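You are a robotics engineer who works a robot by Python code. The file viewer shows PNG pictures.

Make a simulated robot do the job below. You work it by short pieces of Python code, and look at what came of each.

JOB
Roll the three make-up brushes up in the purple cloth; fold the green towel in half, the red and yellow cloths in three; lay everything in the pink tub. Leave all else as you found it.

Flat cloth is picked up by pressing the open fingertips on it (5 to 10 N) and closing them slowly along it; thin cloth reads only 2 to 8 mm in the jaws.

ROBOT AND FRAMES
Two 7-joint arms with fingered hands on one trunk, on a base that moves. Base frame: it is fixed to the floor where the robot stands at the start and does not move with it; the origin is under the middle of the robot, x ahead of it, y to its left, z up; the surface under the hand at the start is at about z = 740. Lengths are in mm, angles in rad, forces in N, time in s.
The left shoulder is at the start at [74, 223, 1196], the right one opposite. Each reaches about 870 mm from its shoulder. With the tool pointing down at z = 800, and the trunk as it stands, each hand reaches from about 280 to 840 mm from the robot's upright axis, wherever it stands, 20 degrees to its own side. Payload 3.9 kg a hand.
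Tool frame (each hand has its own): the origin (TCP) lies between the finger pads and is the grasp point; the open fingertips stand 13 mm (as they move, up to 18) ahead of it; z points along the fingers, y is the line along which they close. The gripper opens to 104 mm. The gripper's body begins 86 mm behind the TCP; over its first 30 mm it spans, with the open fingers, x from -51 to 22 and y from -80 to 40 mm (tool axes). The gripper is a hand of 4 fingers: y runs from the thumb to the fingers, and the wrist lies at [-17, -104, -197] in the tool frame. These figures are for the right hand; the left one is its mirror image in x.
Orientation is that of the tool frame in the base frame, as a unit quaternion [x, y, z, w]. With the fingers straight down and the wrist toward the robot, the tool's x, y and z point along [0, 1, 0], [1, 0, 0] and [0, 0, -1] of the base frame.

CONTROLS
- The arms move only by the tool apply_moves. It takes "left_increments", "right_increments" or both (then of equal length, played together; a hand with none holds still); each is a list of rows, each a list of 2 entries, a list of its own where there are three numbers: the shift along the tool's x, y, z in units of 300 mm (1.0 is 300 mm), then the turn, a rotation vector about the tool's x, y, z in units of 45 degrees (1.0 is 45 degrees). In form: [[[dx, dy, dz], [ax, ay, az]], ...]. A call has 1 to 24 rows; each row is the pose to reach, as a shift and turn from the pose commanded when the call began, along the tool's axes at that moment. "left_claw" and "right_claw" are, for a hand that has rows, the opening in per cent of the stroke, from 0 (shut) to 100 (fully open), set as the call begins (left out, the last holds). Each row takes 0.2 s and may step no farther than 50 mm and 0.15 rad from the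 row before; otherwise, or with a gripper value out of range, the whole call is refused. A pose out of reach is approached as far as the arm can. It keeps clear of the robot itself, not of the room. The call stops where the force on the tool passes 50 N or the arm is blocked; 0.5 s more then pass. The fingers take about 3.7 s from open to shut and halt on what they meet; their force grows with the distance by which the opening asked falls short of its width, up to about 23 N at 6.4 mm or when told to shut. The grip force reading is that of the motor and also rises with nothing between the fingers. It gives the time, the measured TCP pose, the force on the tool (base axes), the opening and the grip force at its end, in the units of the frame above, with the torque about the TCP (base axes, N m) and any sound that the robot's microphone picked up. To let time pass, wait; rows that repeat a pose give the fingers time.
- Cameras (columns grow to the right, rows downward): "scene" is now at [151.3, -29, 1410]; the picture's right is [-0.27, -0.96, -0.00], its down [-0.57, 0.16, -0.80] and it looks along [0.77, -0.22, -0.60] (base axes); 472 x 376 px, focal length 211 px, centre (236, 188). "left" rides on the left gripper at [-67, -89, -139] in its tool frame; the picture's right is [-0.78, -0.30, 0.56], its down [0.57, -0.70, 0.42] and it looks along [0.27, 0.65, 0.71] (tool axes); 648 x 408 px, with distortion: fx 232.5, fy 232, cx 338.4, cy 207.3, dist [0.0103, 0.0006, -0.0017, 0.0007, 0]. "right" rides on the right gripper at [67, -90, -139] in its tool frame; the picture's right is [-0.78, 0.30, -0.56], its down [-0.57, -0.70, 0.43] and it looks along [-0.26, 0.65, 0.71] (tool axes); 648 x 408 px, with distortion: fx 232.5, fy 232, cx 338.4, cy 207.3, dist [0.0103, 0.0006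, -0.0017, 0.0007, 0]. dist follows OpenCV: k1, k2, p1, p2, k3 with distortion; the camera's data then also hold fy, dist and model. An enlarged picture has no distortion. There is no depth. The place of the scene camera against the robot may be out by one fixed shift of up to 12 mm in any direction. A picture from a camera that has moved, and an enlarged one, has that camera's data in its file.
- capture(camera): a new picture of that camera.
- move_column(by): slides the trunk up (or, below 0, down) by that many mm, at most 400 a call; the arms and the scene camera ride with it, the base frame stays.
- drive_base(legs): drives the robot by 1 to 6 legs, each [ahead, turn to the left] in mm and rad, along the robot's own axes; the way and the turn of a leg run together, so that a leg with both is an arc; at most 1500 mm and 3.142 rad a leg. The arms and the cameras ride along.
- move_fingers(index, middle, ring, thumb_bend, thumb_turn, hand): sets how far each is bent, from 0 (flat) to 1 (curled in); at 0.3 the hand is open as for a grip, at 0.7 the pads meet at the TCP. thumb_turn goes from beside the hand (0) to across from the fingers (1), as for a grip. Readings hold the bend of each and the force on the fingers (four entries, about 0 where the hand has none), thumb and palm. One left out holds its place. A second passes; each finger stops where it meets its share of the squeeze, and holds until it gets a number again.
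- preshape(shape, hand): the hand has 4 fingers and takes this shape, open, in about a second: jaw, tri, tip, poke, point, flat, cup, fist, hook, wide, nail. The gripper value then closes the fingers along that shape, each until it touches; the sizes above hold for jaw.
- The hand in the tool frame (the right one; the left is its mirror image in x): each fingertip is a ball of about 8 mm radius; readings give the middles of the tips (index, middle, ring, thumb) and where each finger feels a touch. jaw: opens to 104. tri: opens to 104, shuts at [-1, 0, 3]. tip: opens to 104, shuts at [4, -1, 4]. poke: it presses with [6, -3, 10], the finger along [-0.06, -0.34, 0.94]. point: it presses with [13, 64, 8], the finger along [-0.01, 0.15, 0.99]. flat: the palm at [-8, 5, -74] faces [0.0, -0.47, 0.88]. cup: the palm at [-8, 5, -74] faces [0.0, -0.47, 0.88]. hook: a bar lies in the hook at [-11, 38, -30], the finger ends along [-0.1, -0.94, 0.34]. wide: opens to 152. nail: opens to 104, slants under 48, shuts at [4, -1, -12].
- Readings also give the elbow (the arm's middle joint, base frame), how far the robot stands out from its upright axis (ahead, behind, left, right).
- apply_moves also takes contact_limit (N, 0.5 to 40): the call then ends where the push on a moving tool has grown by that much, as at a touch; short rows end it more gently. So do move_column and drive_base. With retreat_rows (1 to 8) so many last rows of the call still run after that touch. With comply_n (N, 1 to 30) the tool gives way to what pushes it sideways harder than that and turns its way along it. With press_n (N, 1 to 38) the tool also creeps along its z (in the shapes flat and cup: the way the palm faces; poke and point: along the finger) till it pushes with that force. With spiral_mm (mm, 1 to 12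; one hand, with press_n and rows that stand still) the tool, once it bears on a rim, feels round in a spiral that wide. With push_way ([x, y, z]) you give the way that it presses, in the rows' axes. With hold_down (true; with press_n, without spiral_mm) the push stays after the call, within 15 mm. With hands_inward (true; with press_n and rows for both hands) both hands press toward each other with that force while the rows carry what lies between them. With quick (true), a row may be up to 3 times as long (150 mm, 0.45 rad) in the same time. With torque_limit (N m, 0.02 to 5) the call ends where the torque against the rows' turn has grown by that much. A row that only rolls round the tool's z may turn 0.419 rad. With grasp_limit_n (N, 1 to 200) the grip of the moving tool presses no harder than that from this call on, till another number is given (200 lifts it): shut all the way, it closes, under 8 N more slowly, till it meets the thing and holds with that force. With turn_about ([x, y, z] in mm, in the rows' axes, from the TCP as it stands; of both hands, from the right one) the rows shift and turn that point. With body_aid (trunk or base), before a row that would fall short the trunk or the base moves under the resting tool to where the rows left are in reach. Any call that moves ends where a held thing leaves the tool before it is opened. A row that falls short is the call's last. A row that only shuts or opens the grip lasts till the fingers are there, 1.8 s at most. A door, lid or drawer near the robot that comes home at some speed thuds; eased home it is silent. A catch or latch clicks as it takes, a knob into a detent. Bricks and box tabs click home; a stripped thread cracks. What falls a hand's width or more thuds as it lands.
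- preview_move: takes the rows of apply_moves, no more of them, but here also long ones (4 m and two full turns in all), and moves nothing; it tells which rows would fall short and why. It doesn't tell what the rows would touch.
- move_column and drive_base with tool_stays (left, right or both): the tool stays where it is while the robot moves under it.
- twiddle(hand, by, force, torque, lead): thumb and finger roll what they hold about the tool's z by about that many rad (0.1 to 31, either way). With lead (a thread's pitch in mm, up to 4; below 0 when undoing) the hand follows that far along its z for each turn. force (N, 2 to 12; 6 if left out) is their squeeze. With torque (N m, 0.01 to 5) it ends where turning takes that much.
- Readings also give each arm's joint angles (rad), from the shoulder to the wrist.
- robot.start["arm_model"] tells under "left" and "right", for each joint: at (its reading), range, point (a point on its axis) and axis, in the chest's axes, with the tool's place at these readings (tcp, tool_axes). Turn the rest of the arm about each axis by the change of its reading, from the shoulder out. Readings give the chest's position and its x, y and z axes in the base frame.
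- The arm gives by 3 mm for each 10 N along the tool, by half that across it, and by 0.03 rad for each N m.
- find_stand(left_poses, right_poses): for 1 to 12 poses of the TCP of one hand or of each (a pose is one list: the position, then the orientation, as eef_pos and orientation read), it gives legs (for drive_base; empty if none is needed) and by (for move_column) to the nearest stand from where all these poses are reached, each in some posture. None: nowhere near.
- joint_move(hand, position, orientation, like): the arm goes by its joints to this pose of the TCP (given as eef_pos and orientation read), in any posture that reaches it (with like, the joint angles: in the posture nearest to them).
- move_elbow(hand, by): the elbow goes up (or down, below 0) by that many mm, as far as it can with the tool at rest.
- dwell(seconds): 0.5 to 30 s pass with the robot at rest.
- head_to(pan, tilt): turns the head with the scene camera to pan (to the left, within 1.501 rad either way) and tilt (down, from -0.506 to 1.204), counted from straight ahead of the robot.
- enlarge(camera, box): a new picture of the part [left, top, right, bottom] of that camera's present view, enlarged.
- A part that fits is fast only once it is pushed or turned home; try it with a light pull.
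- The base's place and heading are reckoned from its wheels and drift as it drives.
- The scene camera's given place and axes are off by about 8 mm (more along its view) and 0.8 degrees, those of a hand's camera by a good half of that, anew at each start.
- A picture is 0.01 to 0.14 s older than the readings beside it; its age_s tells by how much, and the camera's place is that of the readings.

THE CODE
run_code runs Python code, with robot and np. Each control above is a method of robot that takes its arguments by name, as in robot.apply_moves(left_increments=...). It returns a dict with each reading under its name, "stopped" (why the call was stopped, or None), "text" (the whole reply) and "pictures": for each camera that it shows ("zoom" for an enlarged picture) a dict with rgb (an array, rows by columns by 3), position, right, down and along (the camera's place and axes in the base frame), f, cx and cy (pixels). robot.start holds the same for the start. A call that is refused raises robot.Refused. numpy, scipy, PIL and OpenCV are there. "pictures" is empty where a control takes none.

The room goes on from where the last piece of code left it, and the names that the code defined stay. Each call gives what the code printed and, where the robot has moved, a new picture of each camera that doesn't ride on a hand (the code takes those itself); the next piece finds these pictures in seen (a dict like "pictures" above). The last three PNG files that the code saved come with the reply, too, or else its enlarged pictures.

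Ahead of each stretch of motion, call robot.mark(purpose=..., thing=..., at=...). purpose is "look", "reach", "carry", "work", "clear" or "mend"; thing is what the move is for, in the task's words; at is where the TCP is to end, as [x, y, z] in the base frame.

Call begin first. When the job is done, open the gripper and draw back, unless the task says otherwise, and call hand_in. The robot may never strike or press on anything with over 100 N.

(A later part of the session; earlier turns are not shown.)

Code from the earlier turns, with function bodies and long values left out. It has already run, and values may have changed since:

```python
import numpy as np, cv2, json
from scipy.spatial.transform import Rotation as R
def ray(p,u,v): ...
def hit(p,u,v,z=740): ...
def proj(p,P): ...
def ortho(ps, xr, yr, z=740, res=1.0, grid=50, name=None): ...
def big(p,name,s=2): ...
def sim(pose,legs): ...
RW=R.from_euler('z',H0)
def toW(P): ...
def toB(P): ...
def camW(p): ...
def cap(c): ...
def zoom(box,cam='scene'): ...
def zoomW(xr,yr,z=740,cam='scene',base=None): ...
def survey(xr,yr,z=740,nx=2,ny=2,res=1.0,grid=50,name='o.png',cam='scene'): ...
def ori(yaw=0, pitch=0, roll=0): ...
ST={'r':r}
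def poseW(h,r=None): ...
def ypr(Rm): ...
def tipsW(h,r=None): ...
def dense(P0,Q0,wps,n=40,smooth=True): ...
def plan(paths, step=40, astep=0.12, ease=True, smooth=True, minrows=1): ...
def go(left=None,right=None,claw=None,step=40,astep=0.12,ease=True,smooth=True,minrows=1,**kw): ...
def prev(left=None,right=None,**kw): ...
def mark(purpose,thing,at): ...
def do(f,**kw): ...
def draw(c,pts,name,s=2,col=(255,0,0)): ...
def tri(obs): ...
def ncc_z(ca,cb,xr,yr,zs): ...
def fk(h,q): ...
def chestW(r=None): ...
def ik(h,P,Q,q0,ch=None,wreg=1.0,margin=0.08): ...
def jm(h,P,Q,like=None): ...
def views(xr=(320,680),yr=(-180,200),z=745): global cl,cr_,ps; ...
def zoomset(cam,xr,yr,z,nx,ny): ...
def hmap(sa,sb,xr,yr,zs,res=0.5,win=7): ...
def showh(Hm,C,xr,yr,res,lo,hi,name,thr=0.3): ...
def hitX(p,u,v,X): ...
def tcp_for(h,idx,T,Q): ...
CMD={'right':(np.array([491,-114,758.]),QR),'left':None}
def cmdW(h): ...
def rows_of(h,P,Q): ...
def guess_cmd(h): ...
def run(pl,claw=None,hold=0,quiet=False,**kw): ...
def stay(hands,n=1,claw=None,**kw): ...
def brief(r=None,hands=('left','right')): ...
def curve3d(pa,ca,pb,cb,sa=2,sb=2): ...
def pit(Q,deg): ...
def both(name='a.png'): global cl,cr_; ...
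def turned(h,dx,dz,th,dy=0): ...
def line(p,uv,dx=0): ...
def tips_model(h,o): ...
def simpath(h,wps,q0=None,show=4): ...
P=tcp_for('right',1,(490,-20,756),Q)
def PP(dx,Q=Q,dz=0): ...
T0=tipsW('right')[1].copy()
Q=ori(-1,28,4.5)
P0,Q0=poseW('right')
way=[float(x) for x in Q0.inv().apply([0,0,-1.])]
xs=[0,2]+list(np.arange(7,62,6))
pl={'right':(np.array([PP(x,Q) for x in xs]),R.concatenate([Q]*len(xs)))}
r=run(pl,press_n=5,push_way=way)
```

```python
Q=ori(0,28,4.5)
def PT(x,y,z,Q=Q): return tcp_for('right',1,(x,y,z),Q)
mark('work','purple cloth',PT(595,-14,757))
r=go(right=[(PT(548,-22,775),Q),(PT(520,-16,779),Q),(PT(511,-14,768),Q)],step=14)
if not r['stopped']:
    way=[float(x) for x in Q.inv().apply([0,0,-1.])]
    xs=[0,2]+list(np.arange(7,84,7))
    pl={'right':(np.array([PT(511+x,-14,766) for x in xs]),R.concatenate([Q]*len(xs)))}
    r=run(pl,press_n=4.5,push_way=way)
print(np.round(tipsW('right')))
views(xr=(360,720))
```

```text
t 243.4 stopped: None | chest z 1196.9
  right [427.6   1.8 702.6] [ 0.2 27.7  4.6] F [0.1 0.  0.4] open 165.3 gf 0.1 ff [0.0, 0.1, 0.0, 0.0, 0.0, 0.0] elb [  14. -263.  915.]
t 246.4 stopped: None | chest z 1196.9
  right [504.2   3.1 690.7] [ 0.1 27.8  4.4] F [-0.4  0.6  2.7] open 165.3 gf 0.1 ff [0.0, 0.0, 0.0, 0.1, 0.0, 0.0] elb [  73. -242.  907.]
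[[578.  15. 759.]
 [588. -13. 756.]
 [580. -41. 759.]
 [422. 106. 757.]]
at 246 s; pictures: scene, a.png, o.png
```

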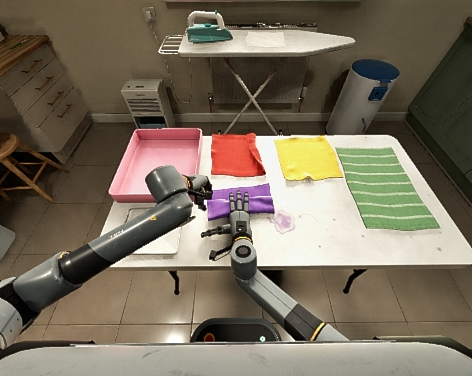

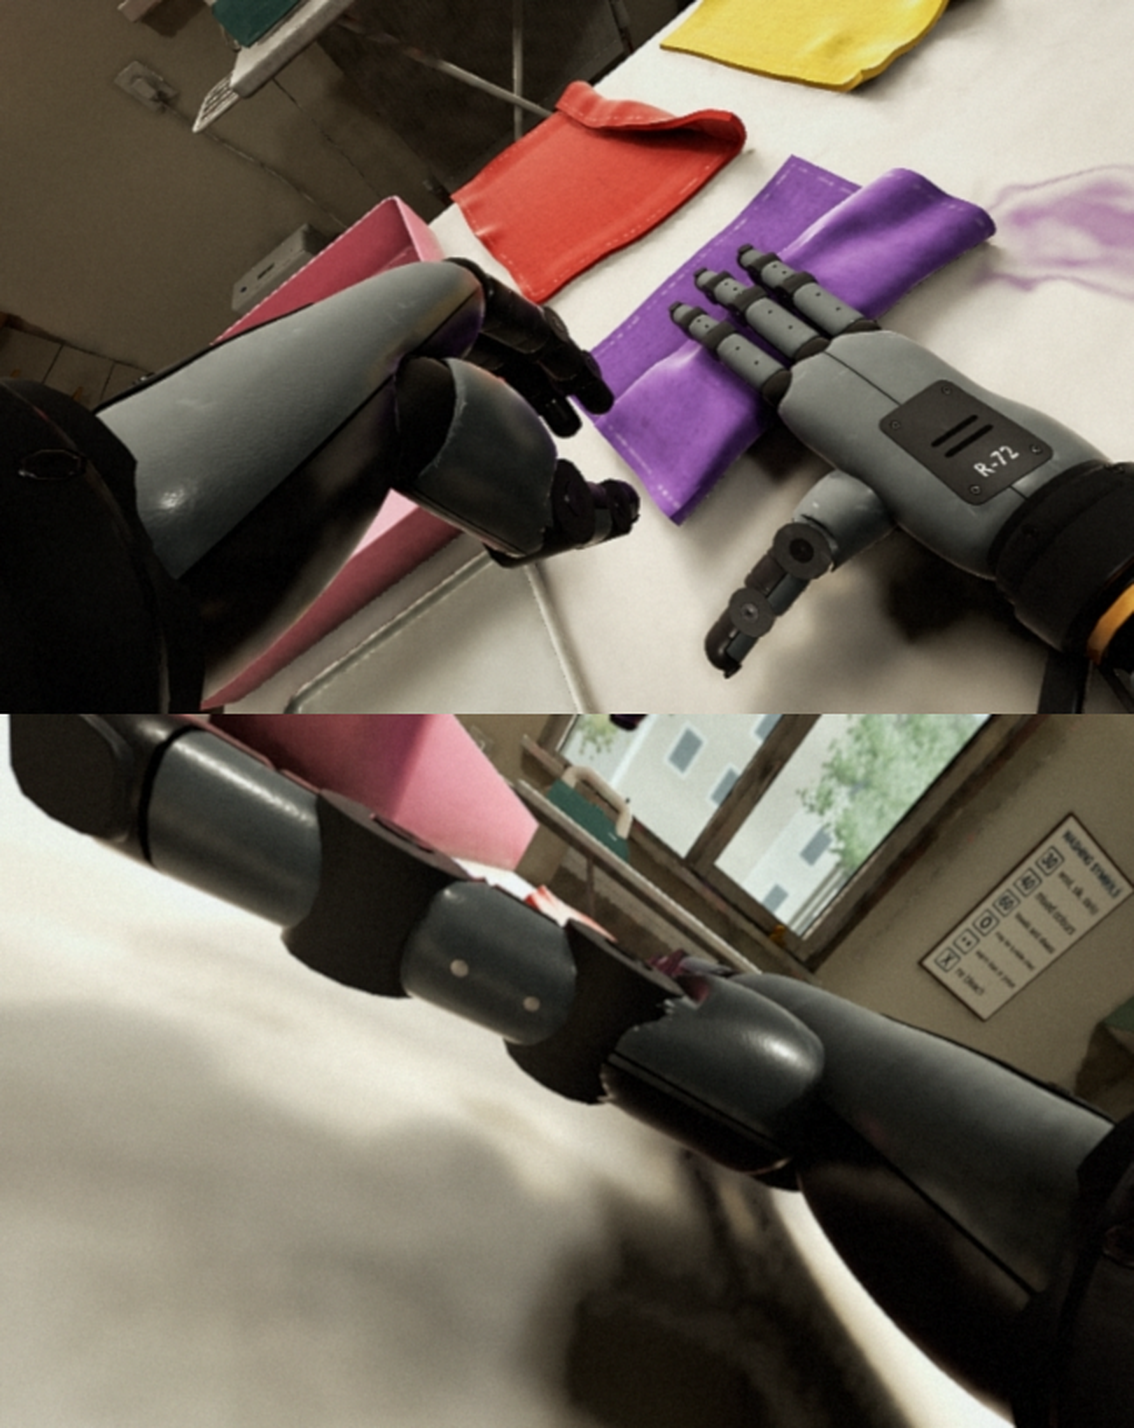

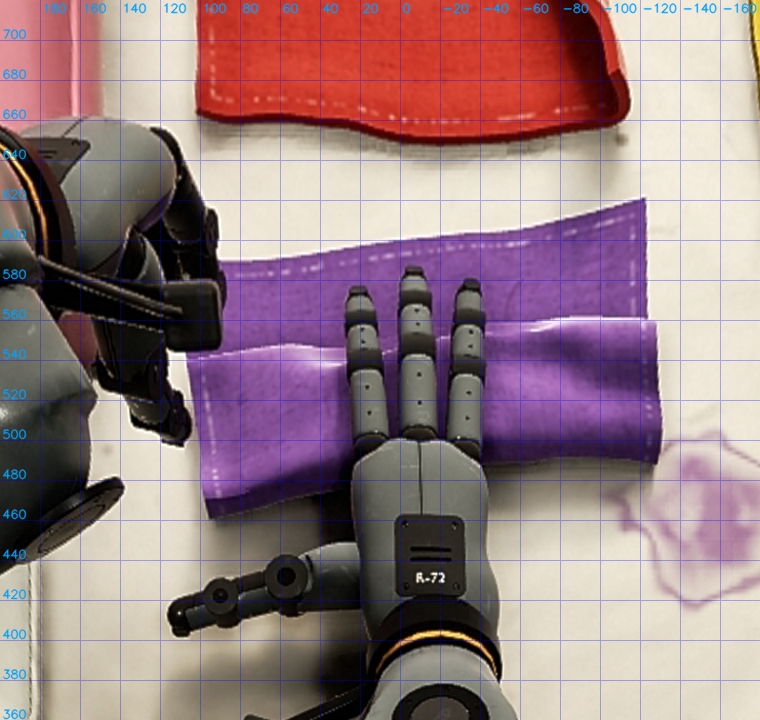

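```python
Q=ori(3,28,4.5)
def PT(x,y,z): return tcp_for('right',1,(x,y,z),Q)
mark('work','purple cloth',PT(630,0,757))
r=go(right=[(PT(587,-13,776),Q),(PT(553,-8,781),Q),(PT(543,-6,770),Q)],step=14)
if not r['stopped']:
    way=[float(x) for x in Q.inv().apply([0,0,-1.])]
    xs=[0,2]+list(np.arange(7,86,6))
    pl={'right':(np.array([PT(543+x,-6+0.05*x,768) for x in xs]),R.concatenate([Q]*len(xs)))}
    r=run(pl,press_n=4.5,push_way=way)
print(np.round(tipsW('right')))
views(xr=(360,720))
```

```text
t 248.2 stopped: None | chest z 1196.4
  right [459.3   6.1 703.8] [ 2.7 28.   4.8] F [0.1 0.  1. ] open 165.3 gf 0.0 ff [0.1, 0.0, 0.0, 0.0, 0.0, 0.1] elb [  41. -264.  911.]
t 252.2 stopped: stopped in row 14 (right hand): the arm was blocked (forearm on something outside); the commanded pose is now the measured one | chest z 1196.2
  right [507.   10.9 696.4] [ 3.1 27.7  4.7] F [ 0.5 -0.5  0.2] open 165.3 gf 0.0 ff [0.1, 0.0, 0.0, 0.1, 0.0, 0.0] elb [  79. -247.  907.]
   ['the right forearm leant on something, up to 52 N', 'hardest press of base, trunk or arm so far: 51 N', 'stops so far: 1']
[[580.  26. 765.]
 [591.  -1. 762.]
 [585. -29. 760.]
 [420. 109. 763.]]
at 252 s; hardest press of base, trunk or arm so far: 51 N; pictures: scene, a.png, o.png
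```

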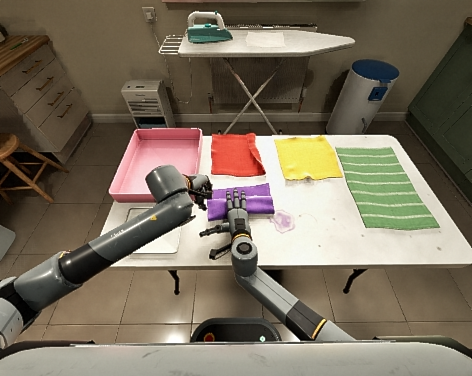

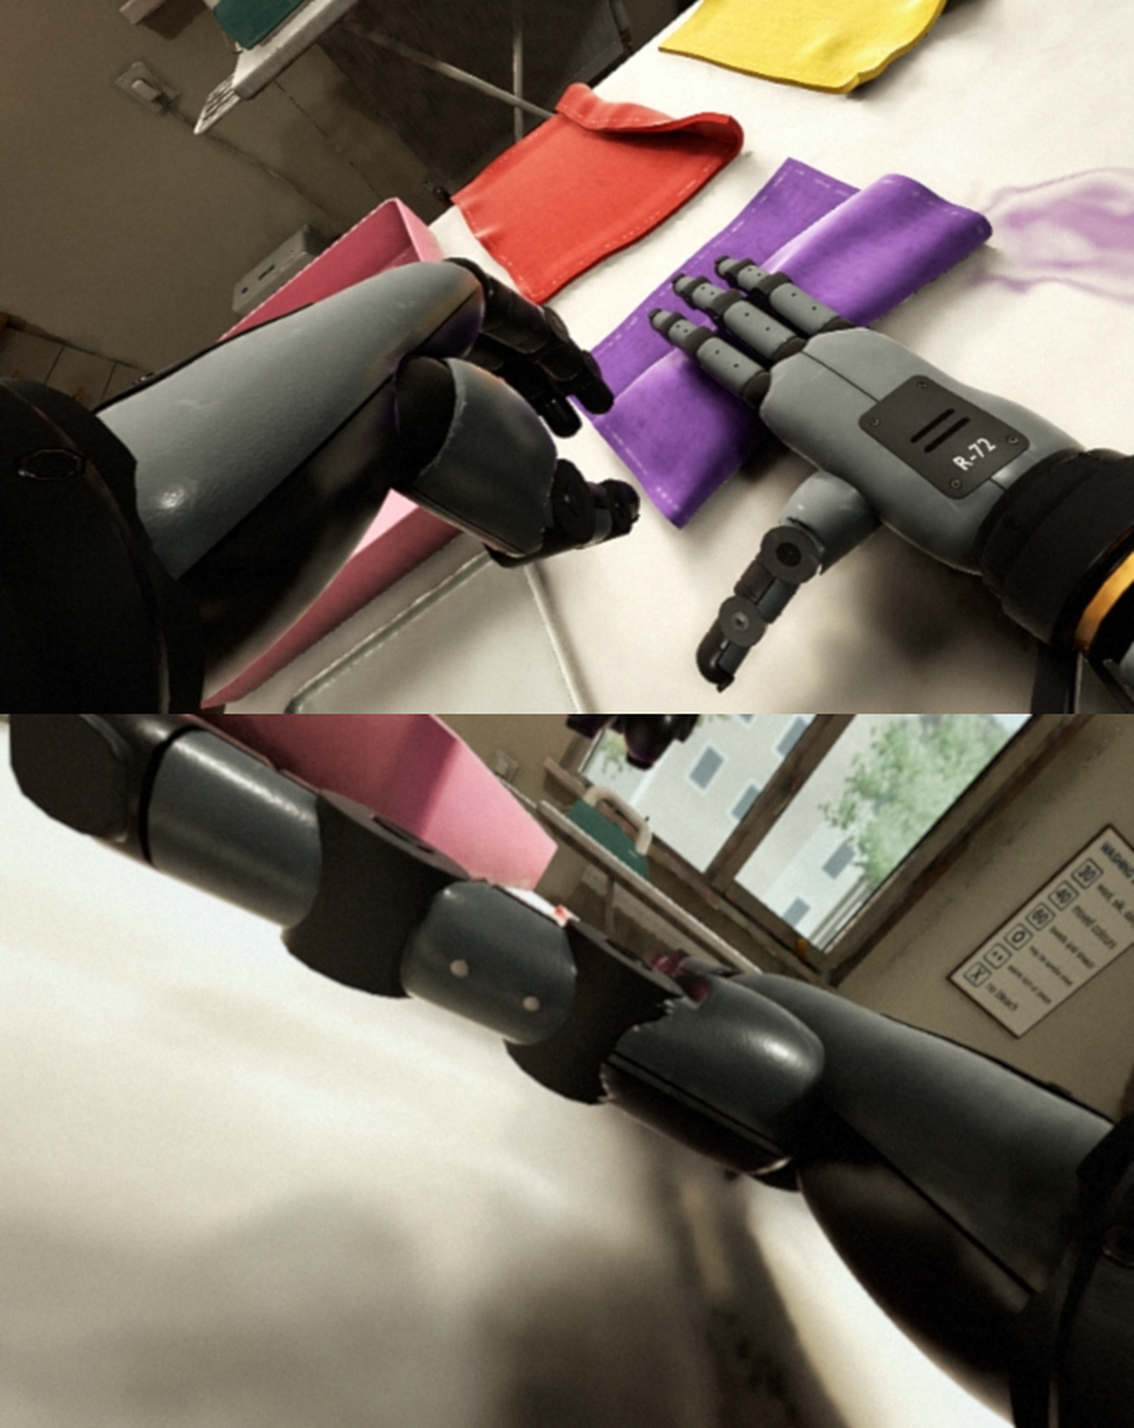

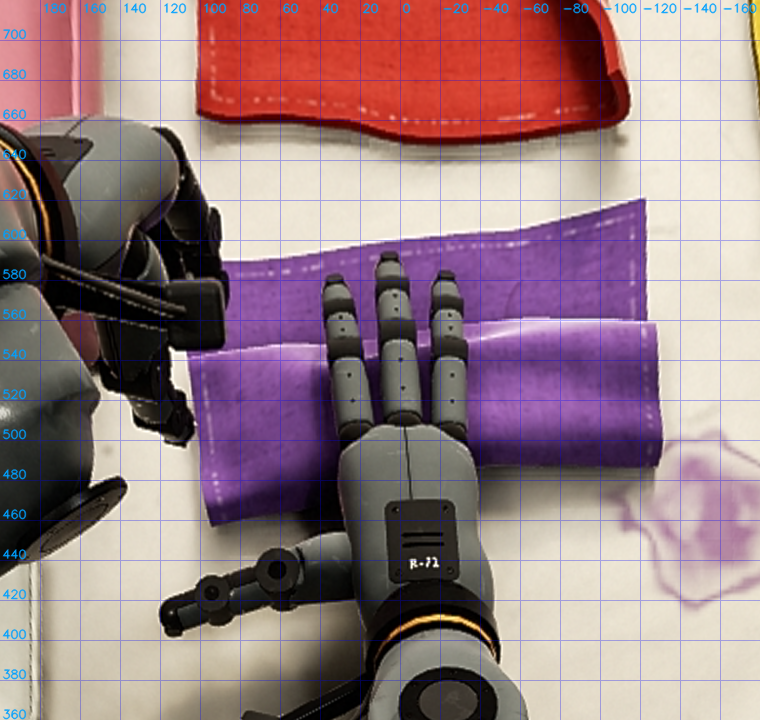

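```python
q=np.array(ST['r']['right_joint angles']); cp,cr=chestW()
pts=cr.apply(fk('right',q)[2])+cp; print(q.round(2)); print(pts.round())
print(ST['r']['robot x, y, heading'])
print(ST['r']['text'][-900:])
z=zoom((190,200,340,350),'scene'); big(z,'b.png',2)
p=cap('left'); big(p,'c.png',2)
```

```text
[-0.05  0.16 -0.82  1.38 -1.21 -0.65  1.66]
[[  73. -153. 1196.]
 [  72. -222. 1196.]
 [  68. -236. 1111.]
 [  78. -248.  907.]
 [ 145. -184.  842.]
 [ 324.  -26.  820.]
 [ 374.  -22.  797.]]
[1208.0, 236.1, -1.69]
ight_bend: [0.0, 0.0, 0.0, 0.02, 0.0]
right_finger forces: [0.1, 0.0, 0.0, 0.1, 0.0, 0.0]
right_fingertips: [[16.7, 96.2, -25.2], [-11.1, 104.9, -20.0], [-39.1, 97.8, -23.9], [107.6, -45.7, -89.4]]
right_joint angles: [-0.054, 0.164, -0.82, 1.382, -1.211, -0.649, 1.655]
right_elbow: [953.2, 192.0, 907.0]
right joints allow a turn about the tool's z of: [0.524, -3.316]
the right forearm leant on something, up to 52 N
trunk travel left (down, up): [-649.0, 291.0]
robot x, y, heading: [1208.0, 236.1, -1.69]
stands out: [600.0, 240.0, 480.0, 320.0]
chest position: [1208.5, 238.0, 1196.2]
chest axes: [[-0.116, -0.9932, 0.001], [0.9932, -0.116, 0.0004], [-0.0003, 0.0011, 1.0]]
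head pan, tilt: [0.0, 0.949]
hardest press of base, trunk or arm so far: 51 N
stops so far: 1
stopped in row 14 (right hand): the arm was blocked (forearm on something outside); the commanded pose is now the measured one
at 252 s; hardest press of base, trunk or arm so far: 51 N; pictures: b.png, c.png
```

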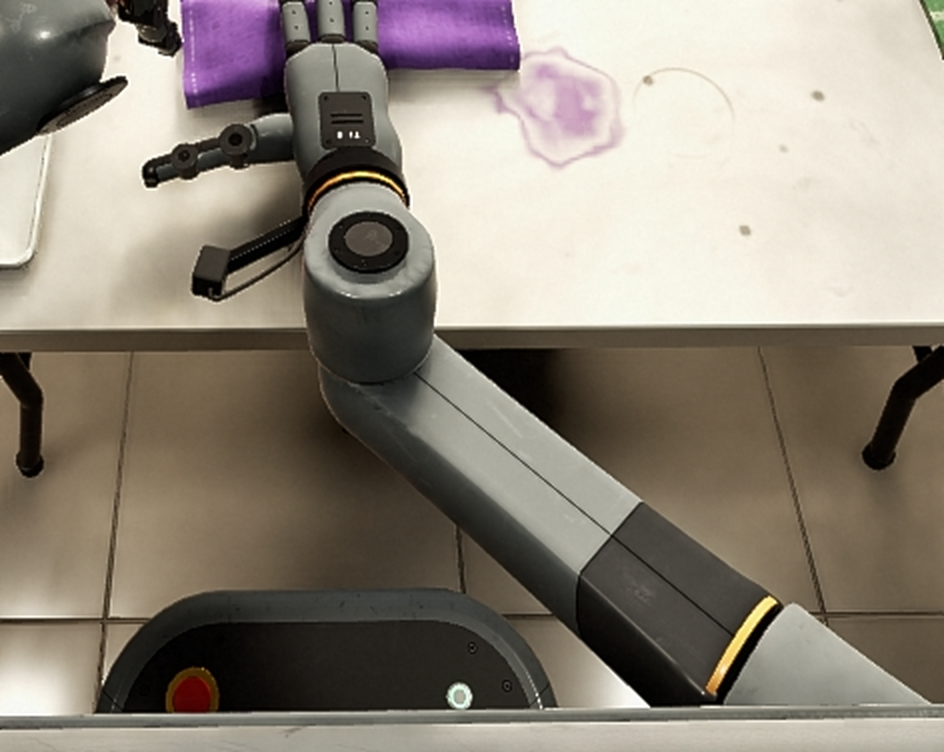

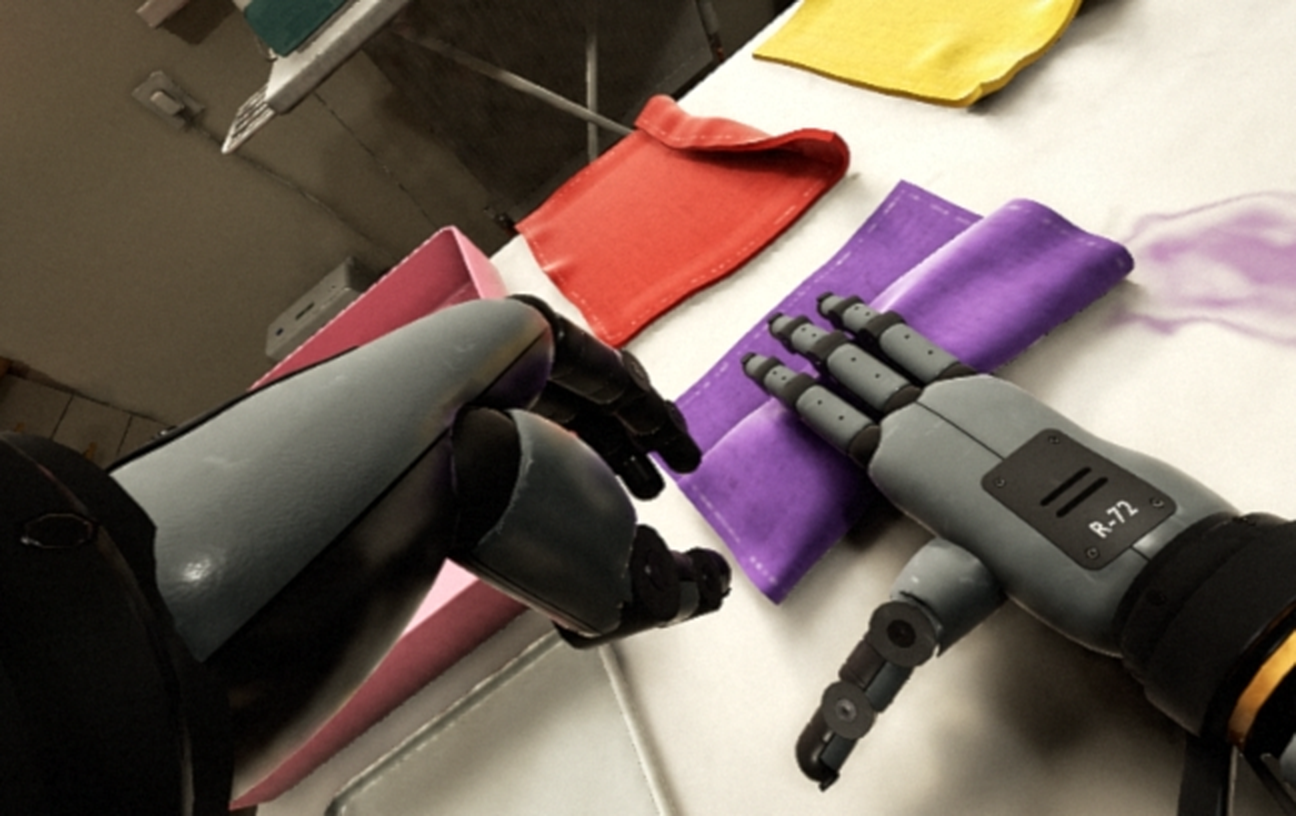

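```python
def clear(h,wps,q0=None):
    P,Q=plan({h:wps})[h]; q=np.array(ST['r'][h+'_joint angles']) if q0 is None else q0; out=[]
    for i in range(len(P)):
        q,e,pts=ik(h,P[i],Q[i],q); out.append(np.r_[pts[5],e,pts[3]])
    out=np.array(out); i=out[:,2].argmin()
    print(h,'lowest wrist',out[i,:3].round(),'last wrist',out[-1,:3].round(),'max err',out[:,3].max().round(1),'q',q.round(2),'elb',out[-1,4:].round())
    return q
Q=ori(3,13,2)
def PT(x,y,z): return tcp_for('right',1,(x,y,z),Q)
Qm=ori(3,24,4)
wps=[(tcp_for('right',1,(575,-4,790),Qm),Qm),(PT(520,-10,788),Q),(PT(512,-10,774),Q)]
q=clear('right',wps)
for x,z in((512,768),(570,762),(615,752)):
    q,e,pts=ik('right',PT(x,-6,z),Q,q); print(x,pts[5].round(),pts[6].round(),e.round(1),(PT(x,-6,z)+Q.apply(np.array(ST['r']['right_fingertips']))).round().tolist())
```

```text
right lowest wrist [322. -27. 839.] last wrist [269. -33. 899.] max err 0.0 q [-0.24  0.24 -0.92  1.83 -0.78 -0.94  1.12] elb [  17. -267.  914.]
512 [269. -29. 893.] [311. -25. 857.] 0.0 [[501.0, 21.0, 772.0], [512.0, -6.0, 768.0], [506.0, -34.0, 769.0], [344.0, 103.0, 806.0]]
570 [327. -29. 887.] [369. -25. 851.] 0.0 [[559.0, 21.0, 766.0], [570.0, -6.0, 762.0], [564.0, -34.0, 763.0], [402.0, 103.0, 800.0]]
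615 [372. -29. 877.] [414. -25. 841.] 0.0 [[604.0, 21.0, 756.0], [615.0, -6.0, 752.0], [609.0, -34.0, 753.0], [447.0, 103.0, 790.0]]
at 252 s; hardest press of base, trunk or arm so far: 51 N; pictures: none, as the robot has not moved
```

```python
CMD['right']=None
PL,QL=poseW('left')
mark('work','purple cloth',PT(580,-6,762))
r=go(right=wps,left=[(PL+[0,3,15],QL),(PL+[0,8,40],QL),(PL+[0,10,50],QL)],step=20,astep=0.07)
if not r['stopped']:
    way=[float(x) for x in Q.inv().apply([0,0,-1.])]
    xs=[0,2]+list(np.arange(7,68,6))
    pl={'right':(np.array([PT(512+x,-10+0.05*x,772) for x in xs]),R.concatenate([Q]*len(xs)))}
    r=run(pl,press_n=4,push_way=way)
print(np.round(tipsW('right')))
views(xr=(360,720))
```

```text
t 254.3 stopped: None | chest z 1196.1
  left [499.7 109.3 880.7] [-7.8 -4.7 -7.7] F [0.3 0.2 0.2] open 28.5 gf 0.0 ff [0.0, 0.1, 0.0, 0.1, 0.0, 0.0] elb [ 187.  416. 1006.]
  right [413.7  -2.4 730.5] [ 2.9 13.   2.2] F [-0.2 -0.1  0.4] open 165.2 gf 0.1 ff [0.0, 0.0, 0.0, 0.0, 0.0, 0.0] elb [  16. -265.  914.]
   ['hardest press of base, trunk or arm so far: 51 N', 'stops so far: 1']
t 257.2 stopped: None | chest z 1196.1
  right [480.9   1.4 718.1] [ 3.  13.5  1.6] F [-0.3 -0.1  3.5] open 165.4 gf 0.0 ff [0.0, 0.0, 0.1, 0.0, 0.0, 0.1] elb [  70. -245.  906.]
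   ['hardest press of base, trunk or arm so far: 51 N', 'stops so far: 1']
[[568.  21. 766.]
 [580.  -5. 762.]
 [572. -34. 765.]
 [410. 103. 797.]]
at 258 s; hardest press of base, trunk or arm so far: 51 N; pictures: scene, a.png, o.png
```

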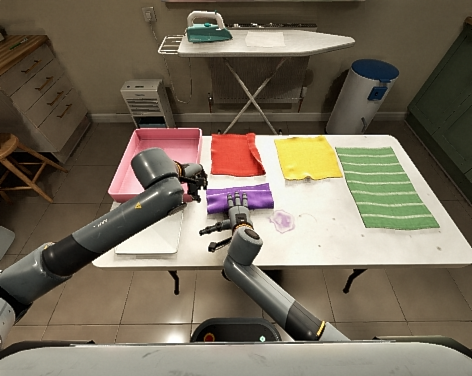

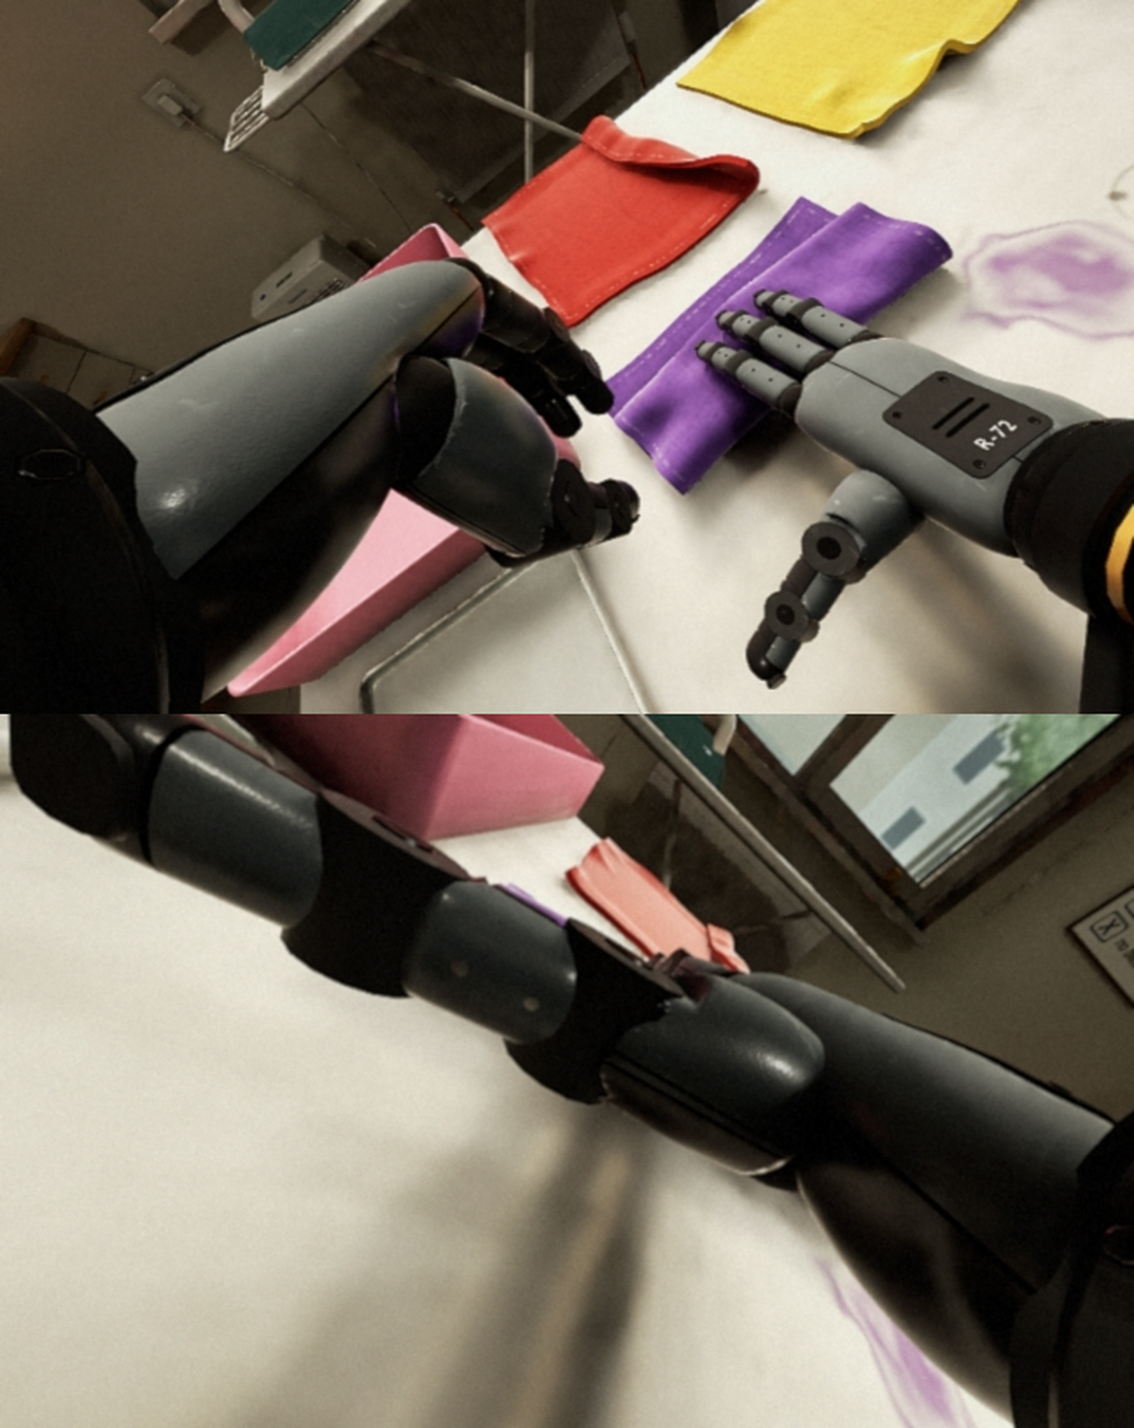

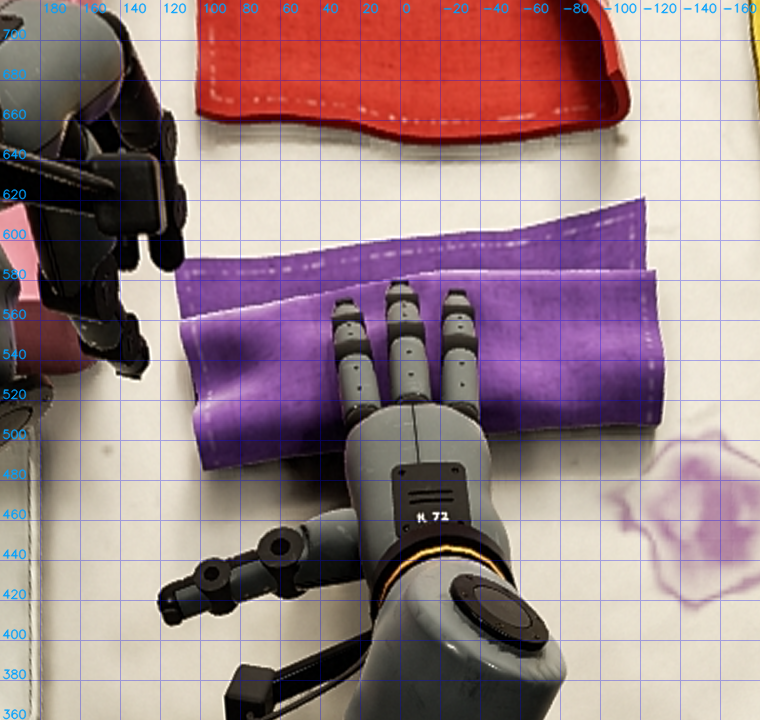

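```python
T0=tipsW('right')[1].copy()
xs=list(np.arange(4,36,5))
mark('work','purple cloth',PT(T0[0]+34,T0[1],756))
pl={'right':(np.array([PT(T0[0]+x,T0[1]+0.05*x,T0[2]-1-0.1*x) for x in xs]),R.concatenate([Q]*len(xs)))}
r=run(pl,press_n=4,push_way=way)
print(np.round(tipsW('right')))
views(xr=(400,720))
```

```text
t 259.4 stopped: None | chest z 1196.1
  right [514.4   2.5 712.7] [ 3.2 12.6  2. ] F [-0.1 -0.1  1.5] open 165.3 gf 0.1 ff [0.0, 0.1, 0.1, 0.1, 0.1, 0.1] elb [  98. -237.  907.]
   ['hardest press of base, trunk or arm so far: 51 N', 'stops so far: 1']
[[602.  23. 759.]
 [615.  -4. 755.]
 [605. -33. 755.]
 [444. 104. 794.]]
at 259 s; hardest press of base, trunk or arm so far: 51 N; pictures: scene, a.png, o.png
```

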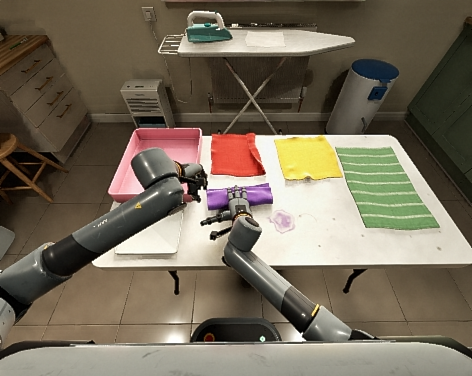

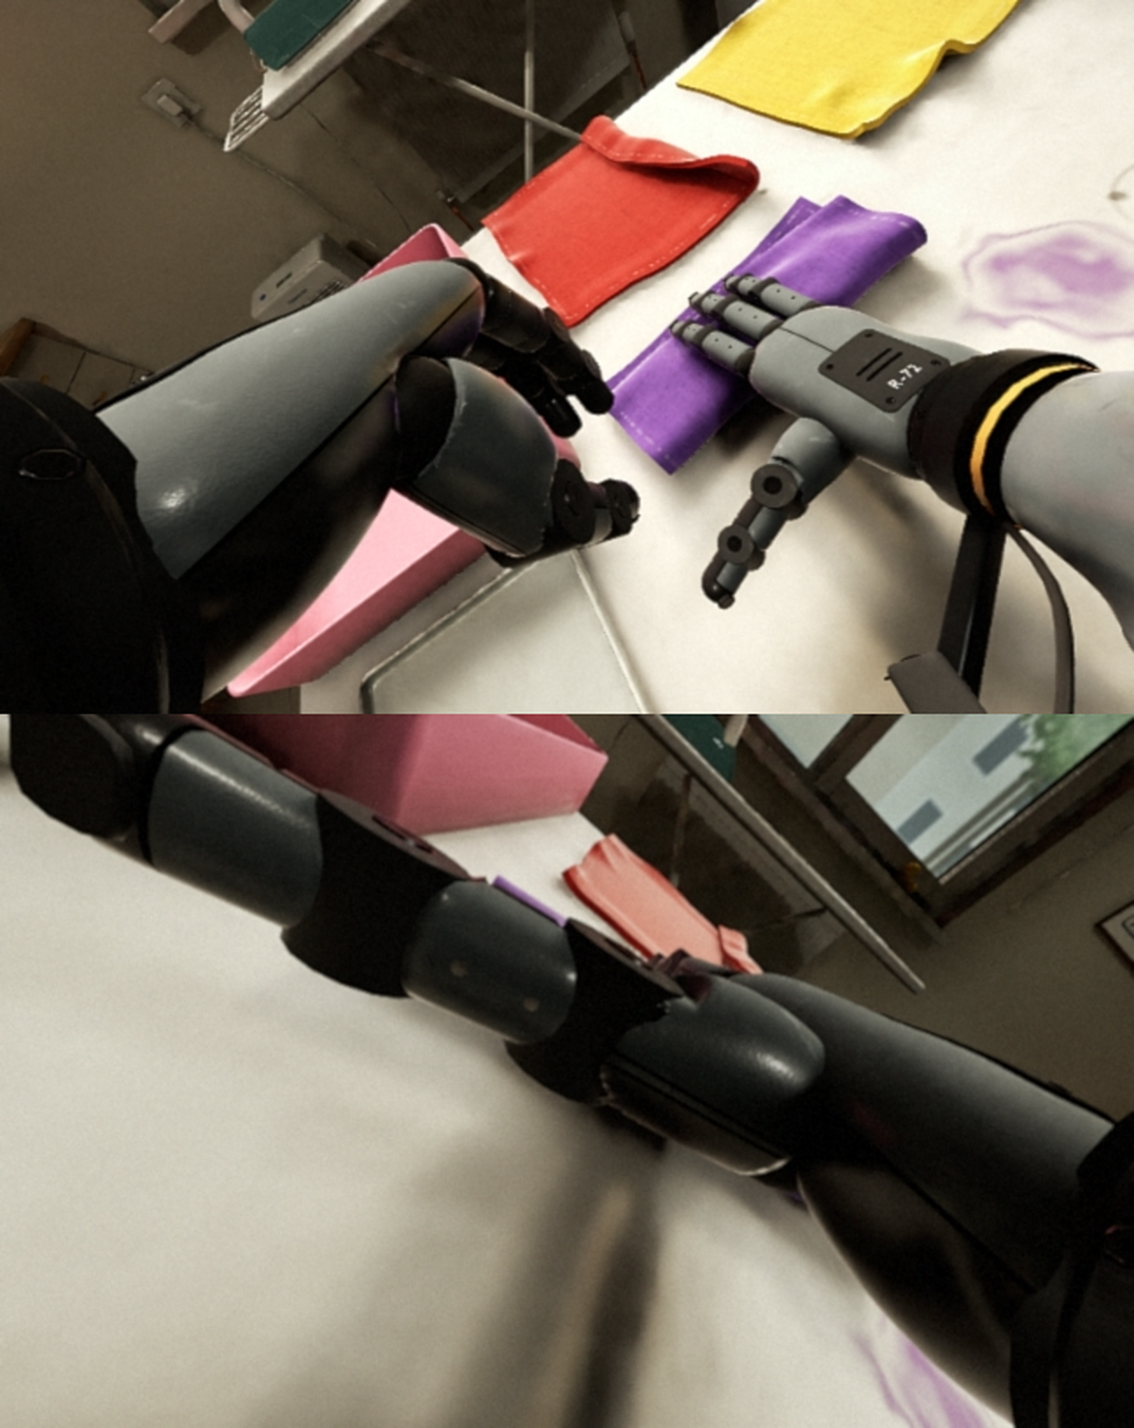

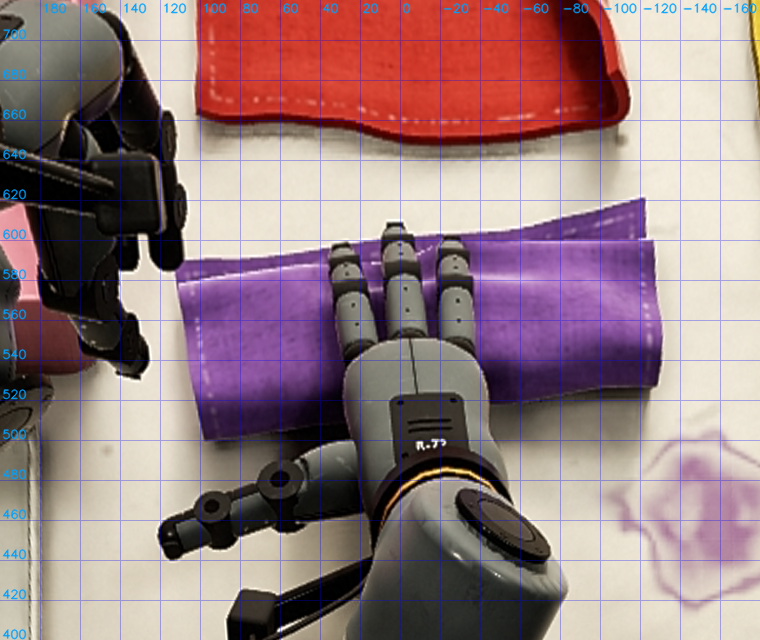

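```python
P,Q0=poseW('right')
wps=[(P+[0,0,25],Q0),((480,-110,830),ori(0,12,0)),((450,-190,880),ori(-5,10,0))]
clear('right',wps)
mark('clear','purple cloth',(450,-190,880))
r=go(right=wps,step=40)
if not r['stopped']:
    do('preshape',shape='jaw',hand='right'); brief()
    ps=survey((380,960),(-720,480),742,nx=3,ny=2,res=1.0,grid=50)
    both()
```

```text
right lowest wrist [371. -28. 901.] last wrist [ 312. -195. 1055.] max err 0.0 q [-0.27  0.43 -0.49  2.4  -0.25 -1.29  0.68] elb [  18. -329.  932.]
t 260.3 stopped: stopped in row 3 (right hand): the held thing left the tool; the commanded pose is now the measured one | chest z 1196.6
  right [506.7 -21.5 774.5] [ 2.2 12.2  1.8] F [-0.3  0.1  0.8] open 165.3 gf 0.0 ff [0.1, 0.0, 0.0, 0.0, 0.0, 0.0] elb [  92. -258.  909.]
   ['hardest press of base, trunk or arm so far: 51 N', 'stops so far: 1']
at 260 s; hardest press of base, trunk or arm so far: 51 N; pictures: scene
```

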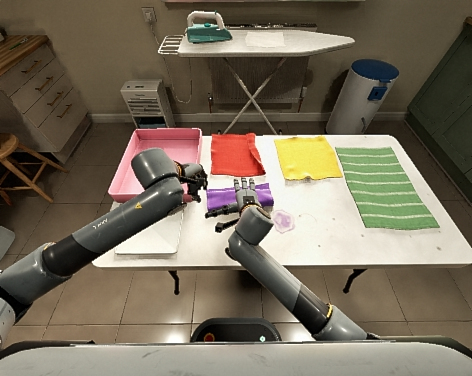

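```python
CMD['right']=None
r=go(right=[((480,-110,835),ori(0,12,0)),((450,-190,880),ori(-5,10,0))],step=40)
if not r['stopped']:
    do('preshape',shape='jaw',hand='right'); brief()
    ps=survey((380,960),(-720,480),742,nx=3,ny=2,res=1.0,grid=50)
    both()
```

```text
t 262.0 stopped: None | chest z 1196.5
  right [ 450.2 -189.2  880.1] [-4.9  9.9 -0.1] F [0.5 0.1 0.4] open 165.3 gf 0.0 ff [0.1, 0.1, 0.0, 0.0, 0.1, 0.0] elb [  21. -339.  935.]
   ['hardest press of base, trunk or arm so far: 51 N', 'stops so far: 1']
t 262.9 stopped: None | chest z 1196.5
  left [499.6 109.3 880.5] [-7.8 -4.7 -7.7] F [ 0.2  0.4 -0.1] open 28.5 gf 0.1 ff [0.1, 0.0, 0.1, 0.0, 0.0, 0.0] elb [ 186.  416. 1006.]
  right [ 450.7 -188.8  879.8] [-4.9  9.9 -0.2] F [0.4 0.  0.4] open 95.2 gf 0.1 ff [0.1, 0.1, 0.0, 0.0, 0.1, 0.0] elb [  23. -339.  935.]
   ['hardest press of base, trunk or arm so far: 51 N', 'stops so far: 1']
at 263 s; hardest press of base, trunk or arm so far: 51 N; pictures: scene, o.png, a.png
```

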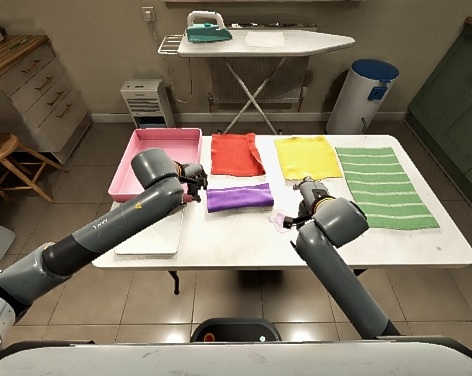

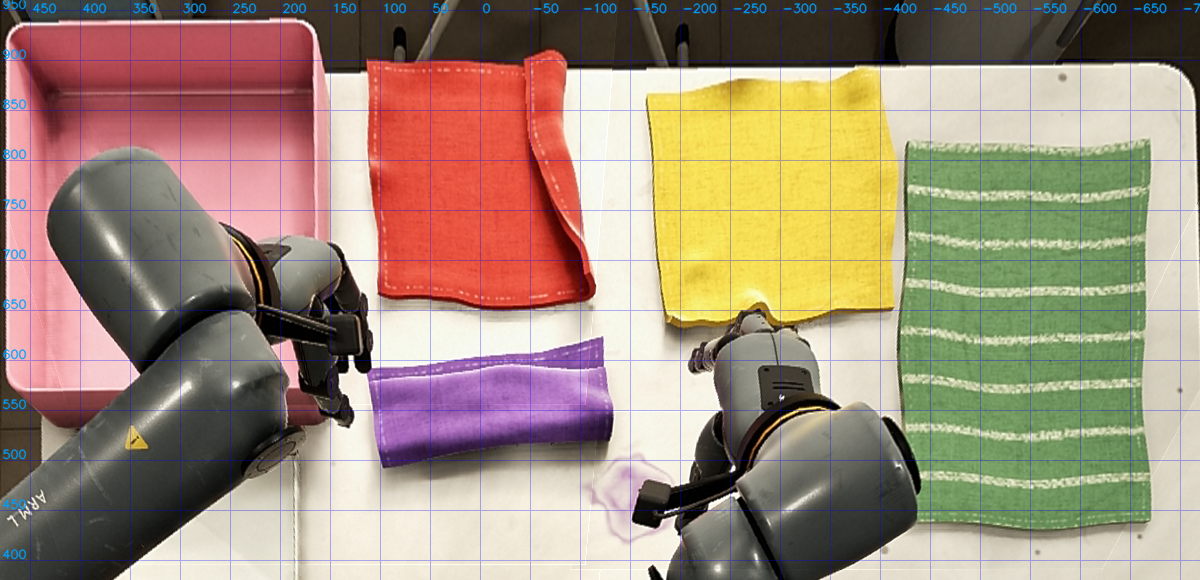

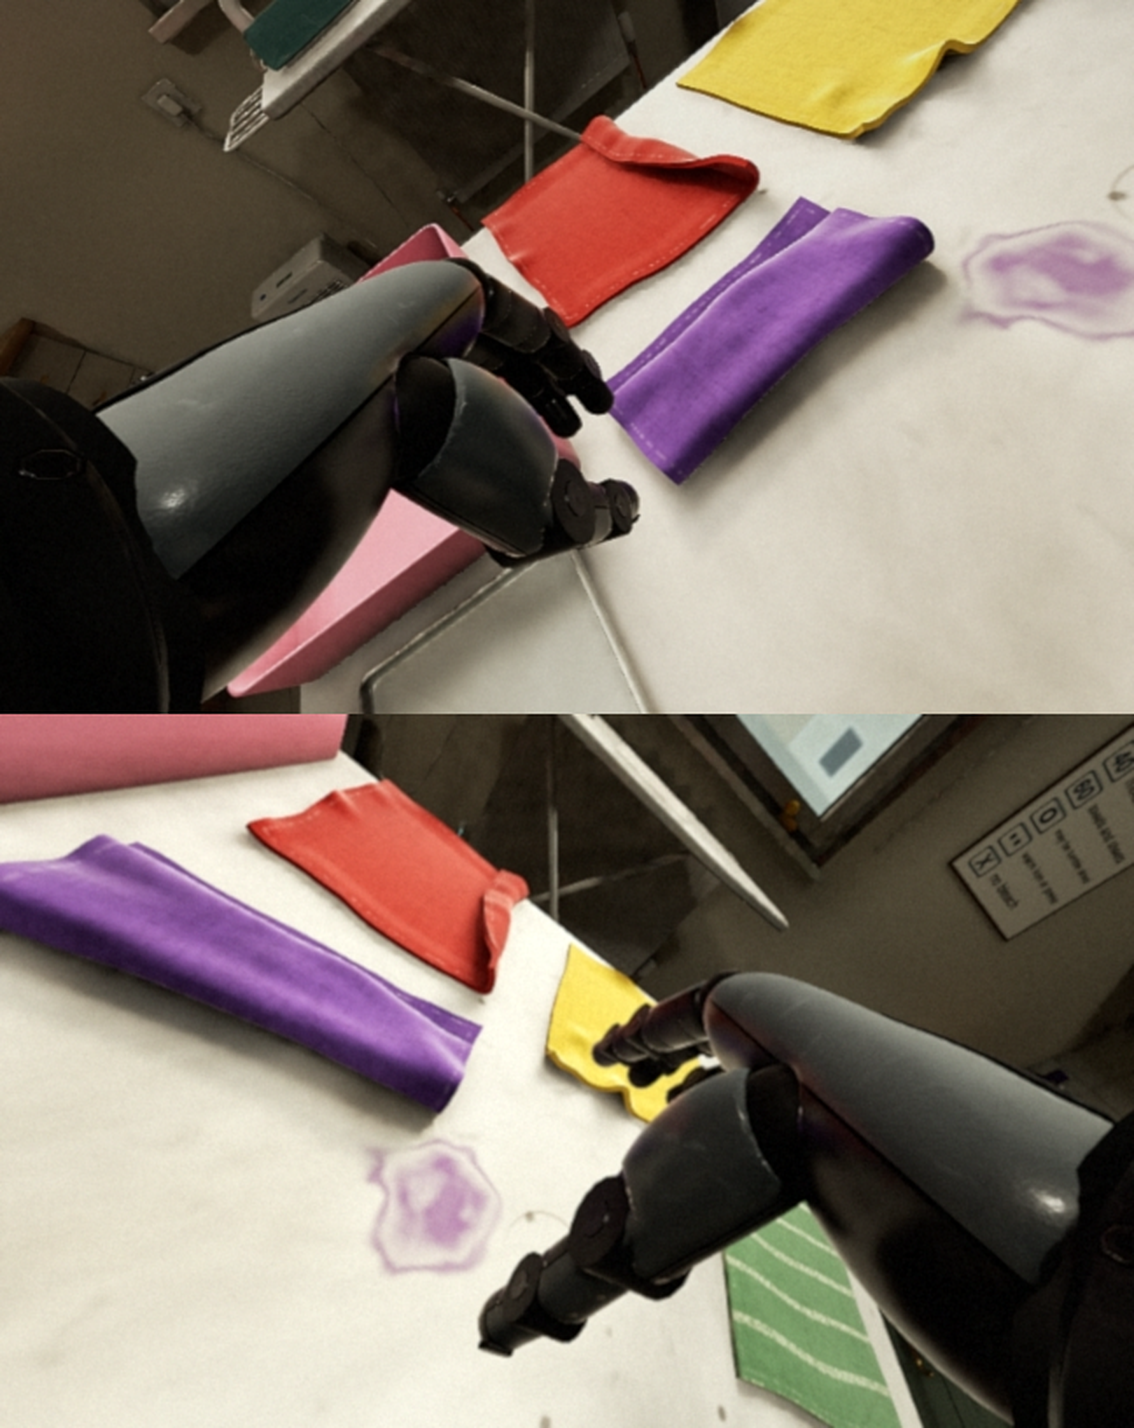

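```python
cp,cr=chestW(); print(cp.round(1),cr.as_euler('zyx',degrees=True).round(1))
print(np.round(ST['r']['left_joint angles'],2),np.round(ST['r']['right_joint angles'],2))
QG={'left':np.array([0.3,0.5,-0.7,1.6,0,-1.1,0.9]),'right':np.array([0.3,0.5,-0.7,1.6,0,-1.1,0.9])}
def chs(x,y,hd,z): return (np.array([x,y,z],float),R.from_euler('z',hd,degrees=True))
def test(st,poses,verbose=False):
    out=[]
    for h,P,Q in poses:
        q,e,pts=ik(h,P,Q,QG[h],ch=chs(*st),wreg=0.3)
        out.append((round(e),round(q[3],2)))
        if verbose: print(h,np.round(P),q.round(2),round(e,1),'elb',pts[3].round(),'wr',pts[5].round())
    return out
green=[('left',(800,-460,752),ori(-8,1,-2)),('right',(800,-630,752),ori(8,1,2)),('left',(490,-460,755),ori(-8,20,-2)),('right',(490,-630,755),ori(8,20,2)),('left',(430,-460,755),ori(-8,0,-2)),('right',(430,-630,755),ori(8,0,2))]
for st in [(110,-200,-27,1196),(110,-200,-27,1080),(110,-300,-20,1196),(110,-300,-20,1080),(110,-300,-10,1080),(60,-545,0,1196),(60,-545,0,1100)]:
    print(st,test(st,green))
yel=[('left',(865,-210,753),ori(-8,1,-2)),('right',(865,-370,753),ori(8,1,2)),('left',(780,-210,755),ori(-8,-20,-2)),('right',(780,-370,755),ori(8,-20,2))]
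red=[('left',(880,70,753),ori(-8,1,-2)),('right',(880,-90,753),ori(8,1,2)),('left',(800,70,755),ori(-8,-20,-2)),('right',(800,-90,755),ori(8,-20,2))]
for st in [(110,-300,0,1196),(110,-300,0,1080),(110,-200,-7,1080),(110,-150,-10,1080)]: print('yel',st,test(st,yel))
for st in [(110,-300,20,1080),(110,-200,14,1080),(110,-150,10,1080),(110,-10,0,1080),(110,-10,0,1196)]: print('red',st,test(st,red))
```

```text
[   4.1    1.2 1196.5] [ 0.1  0.  -0. ]
[ 0.33  0.82 -0.71  2.23  0.48 -1.34  0.96] [-0.26  0.47 -0.5   2.4  -0.24 -1.3   0.72]
(110, -200, -27, 1196) [(0, np.float64(0.72)), (51, np.float64(0.36)), (0, np.float64(1.48)), (0, np.float64(1.77)), (0, np.float64(1.62)), (0, np.float64(2.01))]
(110, -200, -27, 1080) [(0, np.float64(1.09)), (19, np.float64(0.36)), (0, np.float64(1.76)), (0, np.float64(2.09)), (0, np.float64(1.85)), (0, np.float64(2.24))]
(110, -300, -20, 1196) [(0, np.float64(1.01)), (4, np.float64(0.36)), (0, np.float64(1.73)), (0, np.float64(1.98)), (0, np.float64(1.88)), (0, np.float64(2.2))]
(110, -300, -20, 1080) [(0, np.float64(1.31)), (0, np.float64(0.92)), (0, np.float64(2.02)), (0, np.float64(2.32)), (0, np.float64(2.12)), (0, np.float64(2.43))]
(110, -300, -10, 1080) [(0, np.float64(1.05)), (0, np.float64(1.22)), (0, np.float64(1.92)), (0, np.float64(2.39)), (0, np.float64(2.02)), (6, np.float64(2.43))]
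(60, -545, 0, 1196) [(0, np.float64(0.79)), (0, np.float64(0.8)), (0, np.float64(1.98)), (0, np.float64(1.98)), (0, np.float64(2.2)), (0, np.float64(2.2))]
(60, -545, 0, 1100) [(0, np.float64(1.11)), (0, np.float64(1.11)), (0, np.float64(2.29)), (0, np.float64(2.29)), (0, np.float64(2.43)), (0, np.float64(2.43))]
yel (110, -300, 0, 1196) [(0, np.float64(0.65)), (0, np.float64(0.59)), (0, np.float64(0.89)), (0, np.float64(0.85))]
yel (110, -300, 0, 1080) [(0, np.float64(1.06)), (0, np.float64(1.03)), (0, np.float64(1.18)), (0, np.float64(1.15))]
yel (110, -200, -7, 1080) [(0, np.float64(1.07)), (0, np.float64(0.91)), (0, np.float64(1.19)), (0, np.float64(1.05))]
yel (110, -150, -10, 1080) [(0, np.float64(1.02)), (0, np.float64(0.8)), (0, np.float64(1.14)), (0, np.float64(0.96))]
red (110, -300, 20, 1080) [(44, np.float64(0.36)), (0, np.float64(0.53)), (33, np.float64(0.36)), (0, np.float64(0.64))]
red (110, -200, 14, 1080) [(9, np.float64(0.36)), (0, np.float64(0.86)), (0, np.float64(0.38)), (0, np.float64(0.95))]
red (110, -150, 10, 1080) [(0, np.float64(0.58)), (0, np.float64(0.91)), (0, np.float64(0.74)), (0, np.float64(1.0))]
red (110, -10, 0, 1080) [(0, np.float64(0.93)), (0, np.float64(0.93)), (0, np.float64(1.02)), (0, np.float64(1.02))]
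red (110, -10, 0, 1196) [(0, np.float64(0.37)), (0, np.float64(0.37)), (0, np.float64(0.64)), (0, np.float64(0.64))]
at 263 s; hardest press of base, trunk or arm so far: 51 N; pictures: none, as the robot has not moved
```

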